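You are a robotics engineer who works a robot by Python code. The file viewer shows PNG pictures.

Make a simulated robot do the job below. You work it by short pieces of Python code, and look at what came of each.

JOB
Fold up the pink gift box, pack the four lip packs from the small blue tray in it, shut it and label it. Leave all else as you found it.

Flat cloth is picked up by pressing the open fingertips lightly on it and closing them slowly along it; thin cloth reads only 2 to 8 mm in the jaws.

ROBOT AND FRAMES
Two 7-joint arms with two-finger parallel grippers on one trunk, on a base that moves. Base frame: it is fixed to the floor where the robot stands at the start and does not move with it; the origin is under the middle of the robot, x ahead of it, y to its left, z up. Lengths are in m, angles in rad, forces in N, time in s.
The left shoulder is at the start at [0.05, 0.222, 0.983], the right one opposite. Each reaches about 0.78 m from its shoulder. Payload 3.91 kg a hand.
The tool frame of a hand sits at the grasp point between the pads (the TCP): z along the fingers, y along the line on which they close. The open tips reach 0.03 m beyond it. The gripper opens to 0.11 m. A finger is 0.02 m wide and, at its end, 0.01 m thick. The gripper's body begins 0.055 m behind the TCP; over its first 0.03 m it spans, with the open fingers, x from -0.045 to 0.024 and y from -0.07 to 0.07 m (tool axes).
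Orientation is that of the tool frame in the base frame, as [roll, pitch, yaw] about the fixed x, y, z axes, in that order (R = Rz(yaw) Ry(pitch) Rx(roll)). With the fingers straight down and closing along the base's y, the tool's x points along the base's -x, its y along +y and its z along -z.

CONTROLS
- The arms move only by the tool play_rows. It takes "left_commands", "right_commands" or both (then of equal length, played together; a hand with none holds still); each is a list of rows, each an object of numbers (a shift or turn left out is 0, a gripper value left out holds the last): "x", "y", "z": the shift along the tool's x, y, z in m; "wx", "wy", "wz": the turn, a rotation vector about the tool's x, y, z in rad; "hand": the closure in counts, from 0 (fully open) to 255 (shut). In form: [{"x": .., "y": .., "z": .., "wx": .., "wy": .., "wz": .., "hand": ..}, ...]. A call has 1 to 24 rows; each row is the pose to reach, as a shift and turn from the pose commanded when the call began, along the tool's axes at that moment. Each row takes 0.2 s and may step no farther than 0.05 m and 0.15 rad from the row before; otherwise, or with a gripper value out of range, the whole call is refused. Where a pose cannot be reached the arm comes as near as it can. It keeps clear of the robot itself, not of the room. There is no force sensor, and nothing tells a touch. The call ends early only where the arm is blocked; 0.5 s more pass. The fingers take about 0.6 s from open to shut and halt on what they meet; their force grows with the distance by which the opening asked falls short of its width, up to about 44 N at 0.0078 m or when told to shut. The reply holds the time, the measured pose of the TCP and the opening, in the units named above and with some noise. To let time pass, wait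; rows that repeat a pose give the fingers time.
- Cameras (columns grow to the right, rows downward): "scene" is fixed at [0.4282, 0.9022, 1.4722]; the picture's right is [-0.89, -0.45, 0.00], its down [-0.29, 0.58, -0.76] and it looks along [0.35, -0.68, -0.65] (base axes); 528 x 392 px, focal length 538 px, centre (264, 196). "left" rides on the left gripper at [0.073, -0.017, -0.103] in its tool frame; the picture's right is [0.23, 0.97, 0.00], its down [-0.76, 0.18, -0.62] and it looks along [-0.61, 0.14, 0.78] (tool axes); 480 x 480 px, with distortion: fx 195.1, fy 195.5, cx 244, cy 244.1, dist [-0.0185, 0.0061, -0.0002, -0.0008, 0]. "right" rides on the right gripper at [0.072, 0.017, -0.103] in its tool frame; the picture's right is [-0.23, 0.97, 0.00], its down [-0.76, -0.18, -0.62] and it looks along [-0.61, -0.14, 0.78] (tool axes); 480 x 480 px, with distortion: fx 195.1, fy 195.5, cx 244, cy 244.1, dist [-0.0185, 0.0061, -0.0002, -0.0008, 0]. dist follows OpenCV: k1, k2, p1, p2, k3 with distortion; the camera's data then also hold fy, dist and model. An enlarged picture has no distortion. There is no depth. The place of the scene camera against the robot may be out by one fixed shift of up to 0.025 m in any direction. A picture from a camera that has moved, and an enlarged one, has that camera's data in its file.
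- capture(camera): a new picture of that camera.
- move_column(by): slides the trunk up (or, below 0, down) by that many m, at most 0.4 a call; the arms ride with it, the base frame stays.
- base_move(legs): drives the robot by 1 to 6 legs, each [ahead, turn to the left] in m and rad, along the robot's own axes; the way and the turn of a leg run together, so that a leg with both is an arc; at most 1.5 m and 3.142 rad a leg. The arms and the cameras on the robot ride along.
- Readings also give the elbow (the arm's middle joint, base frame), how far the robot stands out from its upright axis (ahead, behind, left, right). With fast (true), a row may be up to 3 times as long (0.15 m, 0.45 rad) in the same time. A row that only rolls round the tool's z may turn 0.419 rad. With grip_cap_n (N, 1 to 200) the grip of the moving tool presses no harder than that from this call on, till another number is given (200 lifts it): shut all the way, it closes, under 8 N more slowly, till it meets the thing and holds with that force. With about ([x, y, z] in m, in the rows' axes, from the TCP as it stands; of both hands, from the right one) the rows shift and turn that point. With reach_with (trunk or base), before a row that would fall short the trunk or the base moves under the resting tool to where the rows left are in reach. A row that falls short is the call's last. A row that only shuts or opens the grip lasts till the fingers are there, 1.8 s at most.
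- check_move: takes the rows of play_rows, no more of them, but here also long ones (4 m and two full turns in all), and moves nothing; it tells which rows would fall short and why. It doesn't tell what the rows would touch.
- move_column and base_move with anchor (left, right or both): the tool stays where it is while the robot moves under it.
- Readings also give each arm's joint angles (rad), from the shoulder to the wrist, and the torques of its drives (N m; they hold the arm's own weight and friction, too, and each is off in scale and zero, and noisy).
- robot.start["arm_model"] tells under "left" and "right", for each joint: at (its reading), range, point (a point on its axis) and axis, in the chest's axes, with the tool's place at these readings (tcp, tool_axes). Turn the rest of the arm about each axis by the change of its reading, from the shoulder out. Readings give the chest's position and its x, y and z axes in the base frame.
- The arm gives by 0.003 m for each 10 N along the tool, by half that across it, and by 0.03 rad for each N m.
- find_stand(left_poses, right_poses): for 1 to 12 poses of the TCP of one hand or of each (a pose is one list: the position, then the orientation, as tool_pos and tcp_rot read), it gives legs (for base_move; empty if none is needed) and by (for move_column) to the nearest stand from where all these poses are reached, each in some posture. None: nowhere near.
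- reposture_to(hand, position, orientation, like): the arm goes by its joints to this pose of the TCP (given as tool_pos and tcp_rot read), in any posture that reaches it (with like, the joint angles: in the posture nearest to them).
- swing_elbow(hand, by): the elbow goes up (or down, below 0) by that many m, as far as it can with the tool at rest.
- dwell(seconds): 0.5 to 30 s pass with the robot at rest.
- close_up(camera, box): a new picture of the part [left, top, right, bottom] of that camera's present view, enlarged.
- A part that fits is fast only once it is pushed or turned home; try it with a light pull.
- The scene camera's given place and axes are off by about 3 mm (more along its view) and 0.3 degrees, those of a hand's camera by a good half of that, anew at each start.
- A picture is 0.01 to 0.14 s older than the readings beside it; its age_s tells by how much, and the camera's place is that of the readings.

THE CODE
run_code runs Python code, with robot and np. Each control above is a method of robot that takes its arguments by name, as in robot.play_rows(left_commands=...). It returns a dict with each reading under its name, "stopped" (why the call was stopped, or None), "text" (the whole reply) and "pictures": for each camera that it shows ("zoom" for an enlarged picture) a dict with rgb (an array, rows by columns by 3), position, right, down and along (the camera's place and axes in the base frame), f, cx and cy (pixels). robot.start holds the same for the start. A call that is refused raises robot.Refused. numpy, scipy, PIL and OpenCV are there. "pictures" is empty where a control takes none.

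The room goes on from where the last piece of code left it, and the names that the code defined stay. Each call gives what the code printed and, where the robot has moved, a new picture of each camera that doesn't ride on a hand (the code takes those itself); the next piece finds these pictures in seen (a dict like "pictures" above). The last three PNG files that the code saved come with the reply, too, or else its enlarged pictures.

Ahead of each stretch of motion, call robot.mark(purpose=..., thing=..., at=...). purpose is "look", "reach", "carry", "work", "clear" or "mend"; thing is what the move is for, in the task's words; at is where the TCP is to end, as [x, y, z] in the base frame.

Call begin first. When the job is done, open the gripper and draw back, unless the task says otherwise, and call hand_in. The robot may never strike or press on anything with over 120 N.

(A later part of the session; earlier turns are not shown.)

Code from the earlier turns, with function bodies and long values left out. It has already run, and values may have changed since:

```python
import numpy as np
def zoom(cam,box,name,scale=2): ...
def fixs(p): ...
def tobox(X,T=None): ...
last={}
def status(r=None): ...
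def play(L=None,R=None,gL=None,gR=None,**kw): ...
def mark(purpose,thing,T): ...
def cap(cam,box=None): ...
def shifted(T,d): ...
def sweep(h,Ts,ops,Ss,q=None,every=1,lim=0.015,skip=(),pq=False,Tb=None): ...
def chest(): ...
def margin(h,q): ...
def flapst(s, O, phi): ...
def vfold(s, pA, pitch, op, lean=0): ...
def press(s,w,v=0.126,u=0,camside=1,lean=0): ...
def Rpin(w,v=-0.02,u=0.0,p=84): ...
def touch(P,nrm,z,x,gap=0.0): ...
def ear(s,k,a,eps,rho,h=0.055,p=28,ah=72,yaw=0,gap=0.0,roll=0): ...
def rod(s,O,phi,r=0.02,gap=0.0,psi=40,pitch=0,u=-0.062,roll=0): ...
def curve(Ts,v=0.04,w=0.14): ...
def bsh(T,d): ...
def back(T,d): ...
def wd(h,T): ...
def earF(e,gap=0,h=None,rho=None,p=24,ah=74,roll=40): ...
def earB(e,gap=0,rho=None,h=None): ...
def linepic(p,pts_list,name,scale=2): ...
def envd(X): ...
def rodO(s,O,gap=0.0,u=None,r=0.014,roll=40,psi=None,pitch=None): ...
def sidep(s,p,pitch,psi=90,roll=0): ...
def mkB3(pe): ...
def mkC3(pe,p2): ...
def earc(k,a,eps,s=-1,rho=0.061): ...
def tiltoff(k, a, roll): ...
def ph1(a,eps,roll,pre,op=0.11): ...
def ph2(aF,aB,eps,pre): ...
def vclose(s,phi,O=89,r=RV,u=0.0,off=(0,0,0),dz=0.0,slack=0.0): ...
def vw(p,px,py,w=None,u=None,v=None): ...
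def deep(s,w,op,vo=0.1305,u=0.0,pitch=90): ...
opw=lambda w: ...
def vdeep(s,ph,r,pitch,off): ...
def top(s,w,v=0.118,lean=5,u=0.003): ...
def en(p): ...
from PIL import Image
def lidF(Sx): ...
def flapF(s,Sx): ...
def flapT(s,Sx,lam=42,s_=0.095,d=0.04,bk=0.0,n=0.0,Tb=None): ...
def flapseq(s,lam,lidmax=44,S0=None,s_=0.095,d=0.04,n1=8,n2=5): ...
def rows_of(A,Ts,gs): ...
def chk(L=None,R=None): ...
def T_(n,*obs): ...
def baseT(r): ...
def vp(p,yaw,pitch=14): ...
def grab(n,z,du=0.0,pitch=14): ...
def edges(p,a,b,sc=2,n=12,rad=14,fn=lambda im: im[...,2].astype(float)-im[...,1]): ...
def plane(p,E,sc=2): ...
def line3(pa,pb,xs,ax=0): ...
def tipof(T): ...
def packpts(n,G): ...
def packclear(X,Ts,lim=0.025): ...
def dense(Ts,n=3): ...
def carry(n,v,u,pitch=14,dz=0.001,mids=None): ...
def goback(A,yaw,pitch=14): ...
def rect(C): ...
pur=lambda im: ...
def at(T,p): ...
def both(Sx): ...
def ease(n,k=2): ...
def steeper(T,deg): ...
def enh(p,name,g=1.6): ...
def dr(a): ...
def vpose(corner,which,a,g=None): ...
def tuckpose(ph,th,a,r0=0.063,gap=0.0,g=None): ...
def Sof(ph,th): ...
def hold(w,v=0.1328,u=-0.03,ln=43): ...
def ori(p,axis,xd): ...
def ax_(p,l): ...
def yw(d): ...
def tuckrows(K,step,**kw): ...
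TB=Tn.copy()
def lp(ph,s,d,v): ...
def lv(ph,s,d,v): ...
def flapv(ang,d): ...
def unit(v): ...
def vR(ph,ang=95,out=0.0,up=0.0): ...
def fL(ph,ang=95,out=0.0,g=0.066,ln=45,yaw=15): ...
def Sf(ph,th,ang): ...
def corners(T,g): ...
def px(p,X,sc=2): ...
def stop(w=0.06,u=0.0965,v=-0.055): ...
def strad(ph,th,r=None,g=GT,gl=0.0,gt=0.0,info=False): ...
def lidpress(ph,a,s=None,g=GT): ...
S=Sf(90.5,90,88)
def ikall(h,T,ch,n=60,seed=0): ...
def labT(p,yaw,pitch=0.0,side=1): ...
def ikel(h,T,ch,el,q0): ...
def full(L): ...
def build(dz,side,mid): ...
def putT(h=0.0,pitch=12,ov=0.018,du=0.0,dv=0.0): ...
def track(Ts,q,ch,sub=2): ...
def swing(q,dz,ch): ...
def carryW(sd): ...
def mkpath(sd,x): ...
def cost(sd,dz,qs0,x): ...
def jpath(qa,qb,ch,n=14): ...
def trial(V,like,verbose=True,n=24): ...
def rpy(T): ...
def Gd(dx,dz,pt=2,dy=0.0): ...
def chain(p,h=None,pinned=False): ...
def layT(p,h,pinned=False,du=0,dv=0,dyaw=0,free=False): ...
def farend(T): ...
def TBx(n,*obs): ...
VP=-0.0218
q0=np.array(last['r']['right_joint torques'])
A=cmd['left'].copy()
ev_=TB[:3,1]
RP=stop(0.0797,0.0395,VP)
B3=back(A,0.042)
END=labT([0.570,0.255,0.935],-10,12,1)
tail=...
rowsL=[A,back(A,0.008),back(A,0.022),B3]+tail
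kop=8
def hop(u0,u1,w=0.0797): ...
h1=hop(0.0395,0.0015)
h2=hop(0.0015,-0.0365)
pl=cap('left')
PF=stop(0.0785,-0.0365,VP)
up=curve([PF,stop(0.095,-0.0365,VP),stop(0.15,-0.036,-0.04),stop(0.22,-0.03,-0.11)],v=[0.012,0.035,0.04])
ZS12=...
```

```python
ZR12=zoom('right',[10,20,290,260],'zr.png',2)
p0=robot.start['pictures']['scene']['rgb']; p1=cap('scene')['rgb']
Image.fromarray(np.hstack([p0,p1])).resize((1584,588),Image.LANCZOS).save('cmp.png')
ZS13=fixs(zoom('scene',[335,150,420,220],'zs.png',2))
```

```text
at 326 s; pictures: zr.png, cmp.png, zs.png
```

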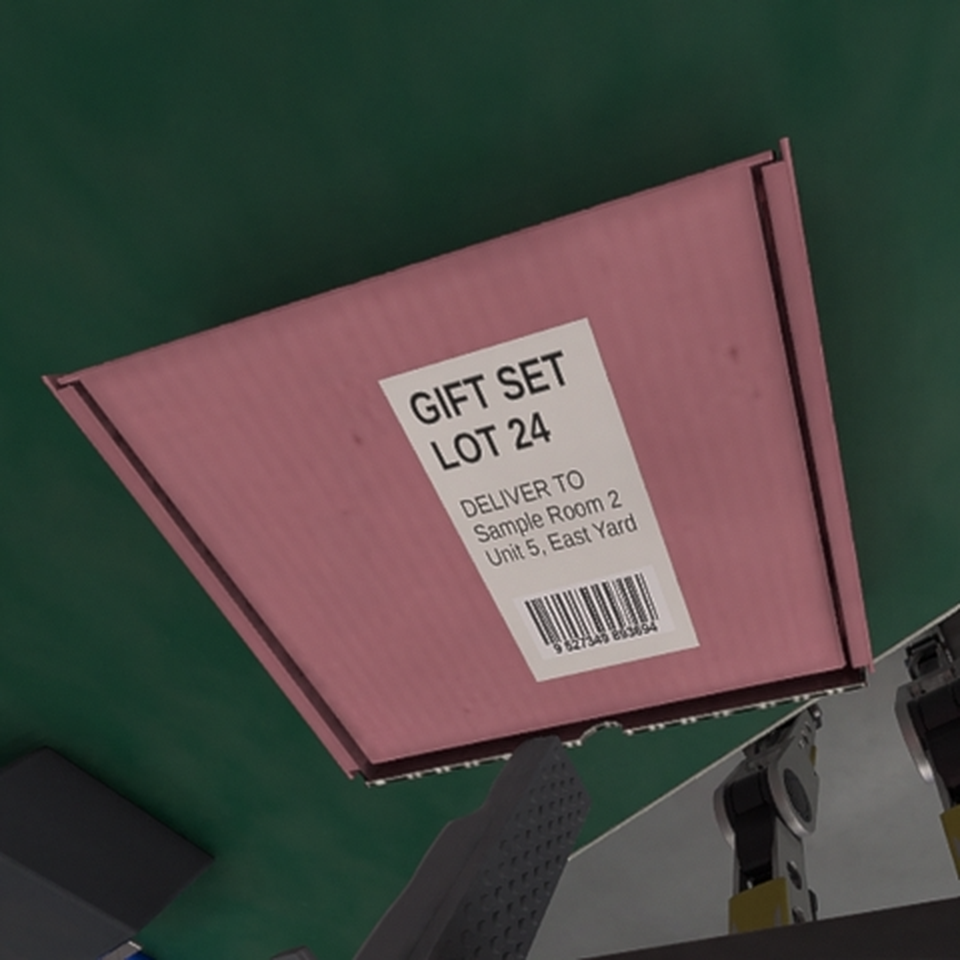

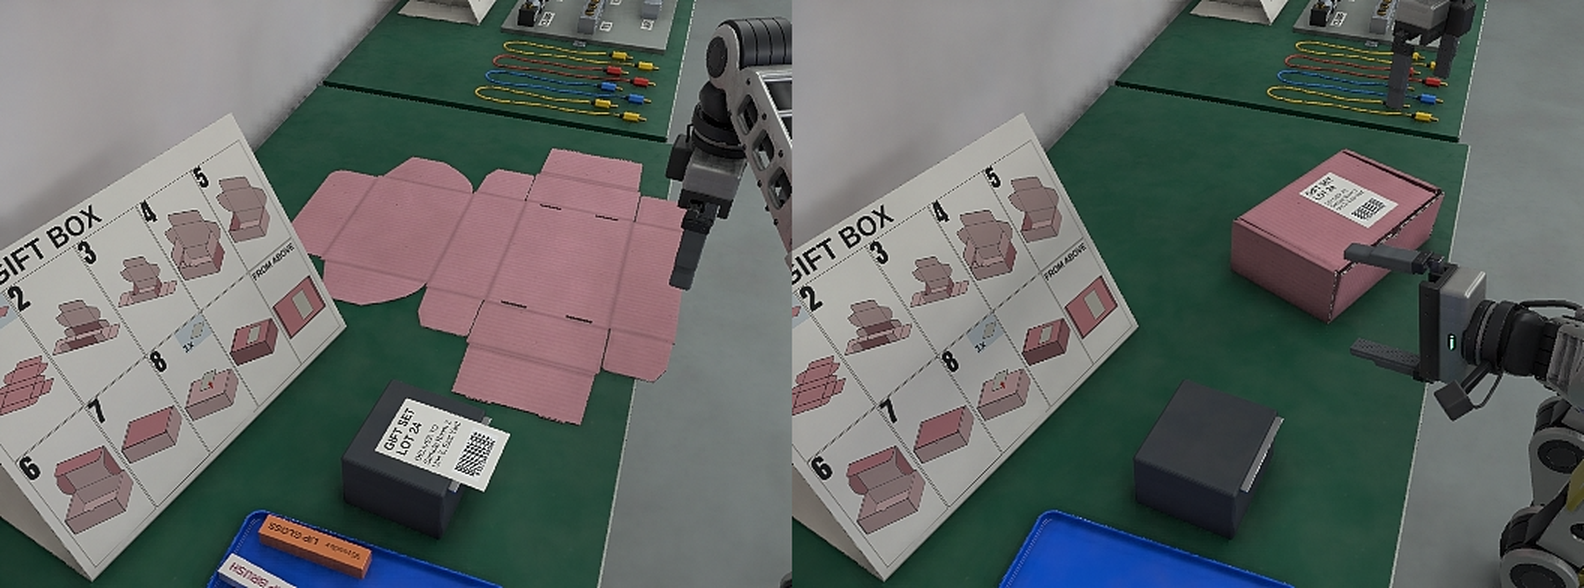

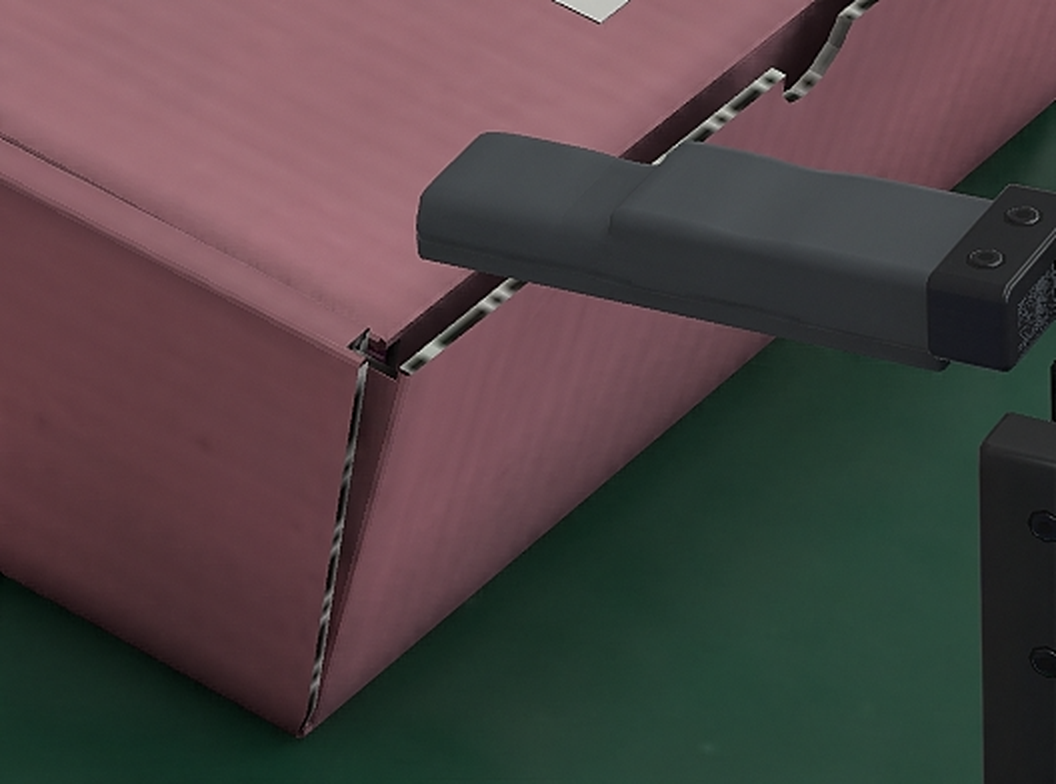

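```python
C={'bl':((42,376),(88,356)),'br':((787,138),(517,79)),'fl':((352,778),(483,562)),'fr':((875,671),(893,241)),
   'Lfl':((379,381),(343,253)),'Lfr':((586,318),(463,173)),'Lnl':((538,683),(609,386)),'Lnr':((700,646),(725,296)),
   'wl':((372,785),(506,567)),'wr':((868,686),(903,252))}
X={k:TBx(k,(ZR12,*a),(ZS12,*b)) for k,(a,b) in C.items()}
o=np.mean([X[k] for k in('bl','br','fl','fr')],0)[:2]
ev=(X['bl']+X['fl']-X['br']-X['fr'])[:2]; ev/=np.linalg.norm(ev); eu=np.array([ev[1],-ev[0]])
uv={k:np.array([(P[:2]-o)@eu,(P[:2]-o)@ev]) for k,P in X.items()}
print({k:np.round(v,4) for k,v in uv.items()})
print('label centre',np.mean([uv[k] for k in('Lfl','Lfr','Lnl','Lnr')],0))
d=uv['Lfl']+uv['Lfr']-uv['Lnl']-uv['Lnr']; print('label yaw',np.degrees(np.arctan2(d[1],d[0])))
print('front lean',np.degrees(((uv['fl']+uv['fr']-uv['wl']-uv['wr'])[0]/2)/0.081))
```

```text
bl [0.0864 0.1263 0.0823] [0. 0.]
br [ 0.0817 -0.1316  0.0828] [1.1 1.1]
fl [-0.0793  0.129   0.0811] [0.1 0.1]
fr [-0.084  -0.1298  0.0794] [0.8 0.8]
Lfl [0.0586 0.0158 0.0834] [0.6 0.6]
Lfr [ 0.0577 -0.0591  0.083 ] [1. 1.]
Lnl [-0.0554  0.0173  0.0793] [0.7 0.7]
Lnr [-0.056  -0.0584  0.0786] [0.9 0.9]
wl [-0.0855  0.124   0.0793] [0.5 0.5]
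wr [-0.0903 -0.1256  0.0794] [0.7 0.7]
{'bl': array([0.0829, 0.1293]), 'br': array([ 0.0828, -0.1286]), 'fl': array([-0.0829,  0.129 ]), 'fr': array([-0.0828, -0.1298]), 'Lfl': array([0.057 , 0.0183]), 'Lfr': array([ 0.0576, -0.0566]), 'Lnl': array([-0.0569,  0.0178]), 'Lnr': array([-0.0562, -0.0579]), 'wl': array([-0.089 ,  0.1239]), 'wr': array([-0.0892, -0.1257])}
label centre [ 0.0004 -0.0196]
label yaw 0.4736919645896158
front lean 4.446432958947373
at 326 s; pictures: none, as the robot has not moved
```

```python
r=robot.dwell(seconds=3); last['r']=r
Z2=fixs(zoom('scene',[285,85,455,221],'zs.png',2))
import cv2
g0=cv2.cvtColor(ZS12['rgb'],cv2.COLOR_RGB2GRAY).astype(np.float32); g1=cv2.cvtColor(Z2['rgb'],cv2.COLOR_RGB2GRAY).astype(np.float32)
for n_,(x0,y0,x1,y1) in {'label near':(260,120,370,200),'label far':(165,80,260,150),'lid front right':(390,95,460,160)}.items():
    print(n_,cv2.phaseCorrelate(g0[y0:y1,x0:x1].copy(),g1[y0:y1,x0:x1].copy())[0])
status()
```

```text
label near (0.001347166954346335, -0.00647068768991943)
label far (-0.017465856298024107, 0.0008087998971504362)
lid front right (0.03050077945752605, -0.017375922724262693)
left tcp(box) [-0.1903  0.2342  0.1583] err mm [ 0.  -1.7  0.1] rot err 0.003 grip 0.11 q [ 0.88  1.33 -2.13  2.28 -1.16 -1.21  0.62] elbow [0.3225, 0.507, 1.1693]
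right tcp(box) [-0.0291 -0.1086  0.2493] err mm [ 0.9  1.4 -0.7] rot err 0.004 grip 0.1101 q [ 2.03  0.51 -2.17  1.94 -1.3   1.11  1.5 ] elbow [0.5042, -0.3545, 1.345]
t 328.6 chest [0.2104, -0.0004, 1.2346] stopped None
at 329 s; pictures: scene, zs.png
```

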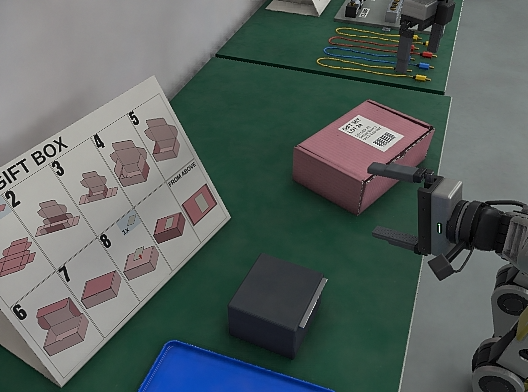

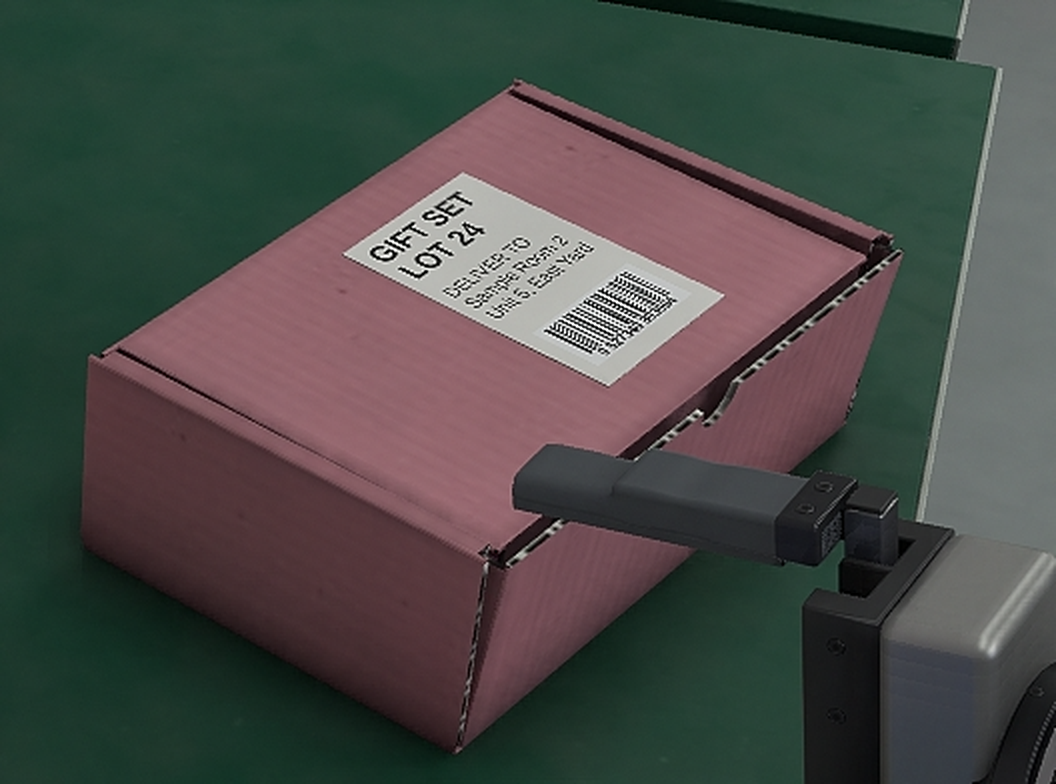

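Request:
hand_in()

```text
Handed in.
```

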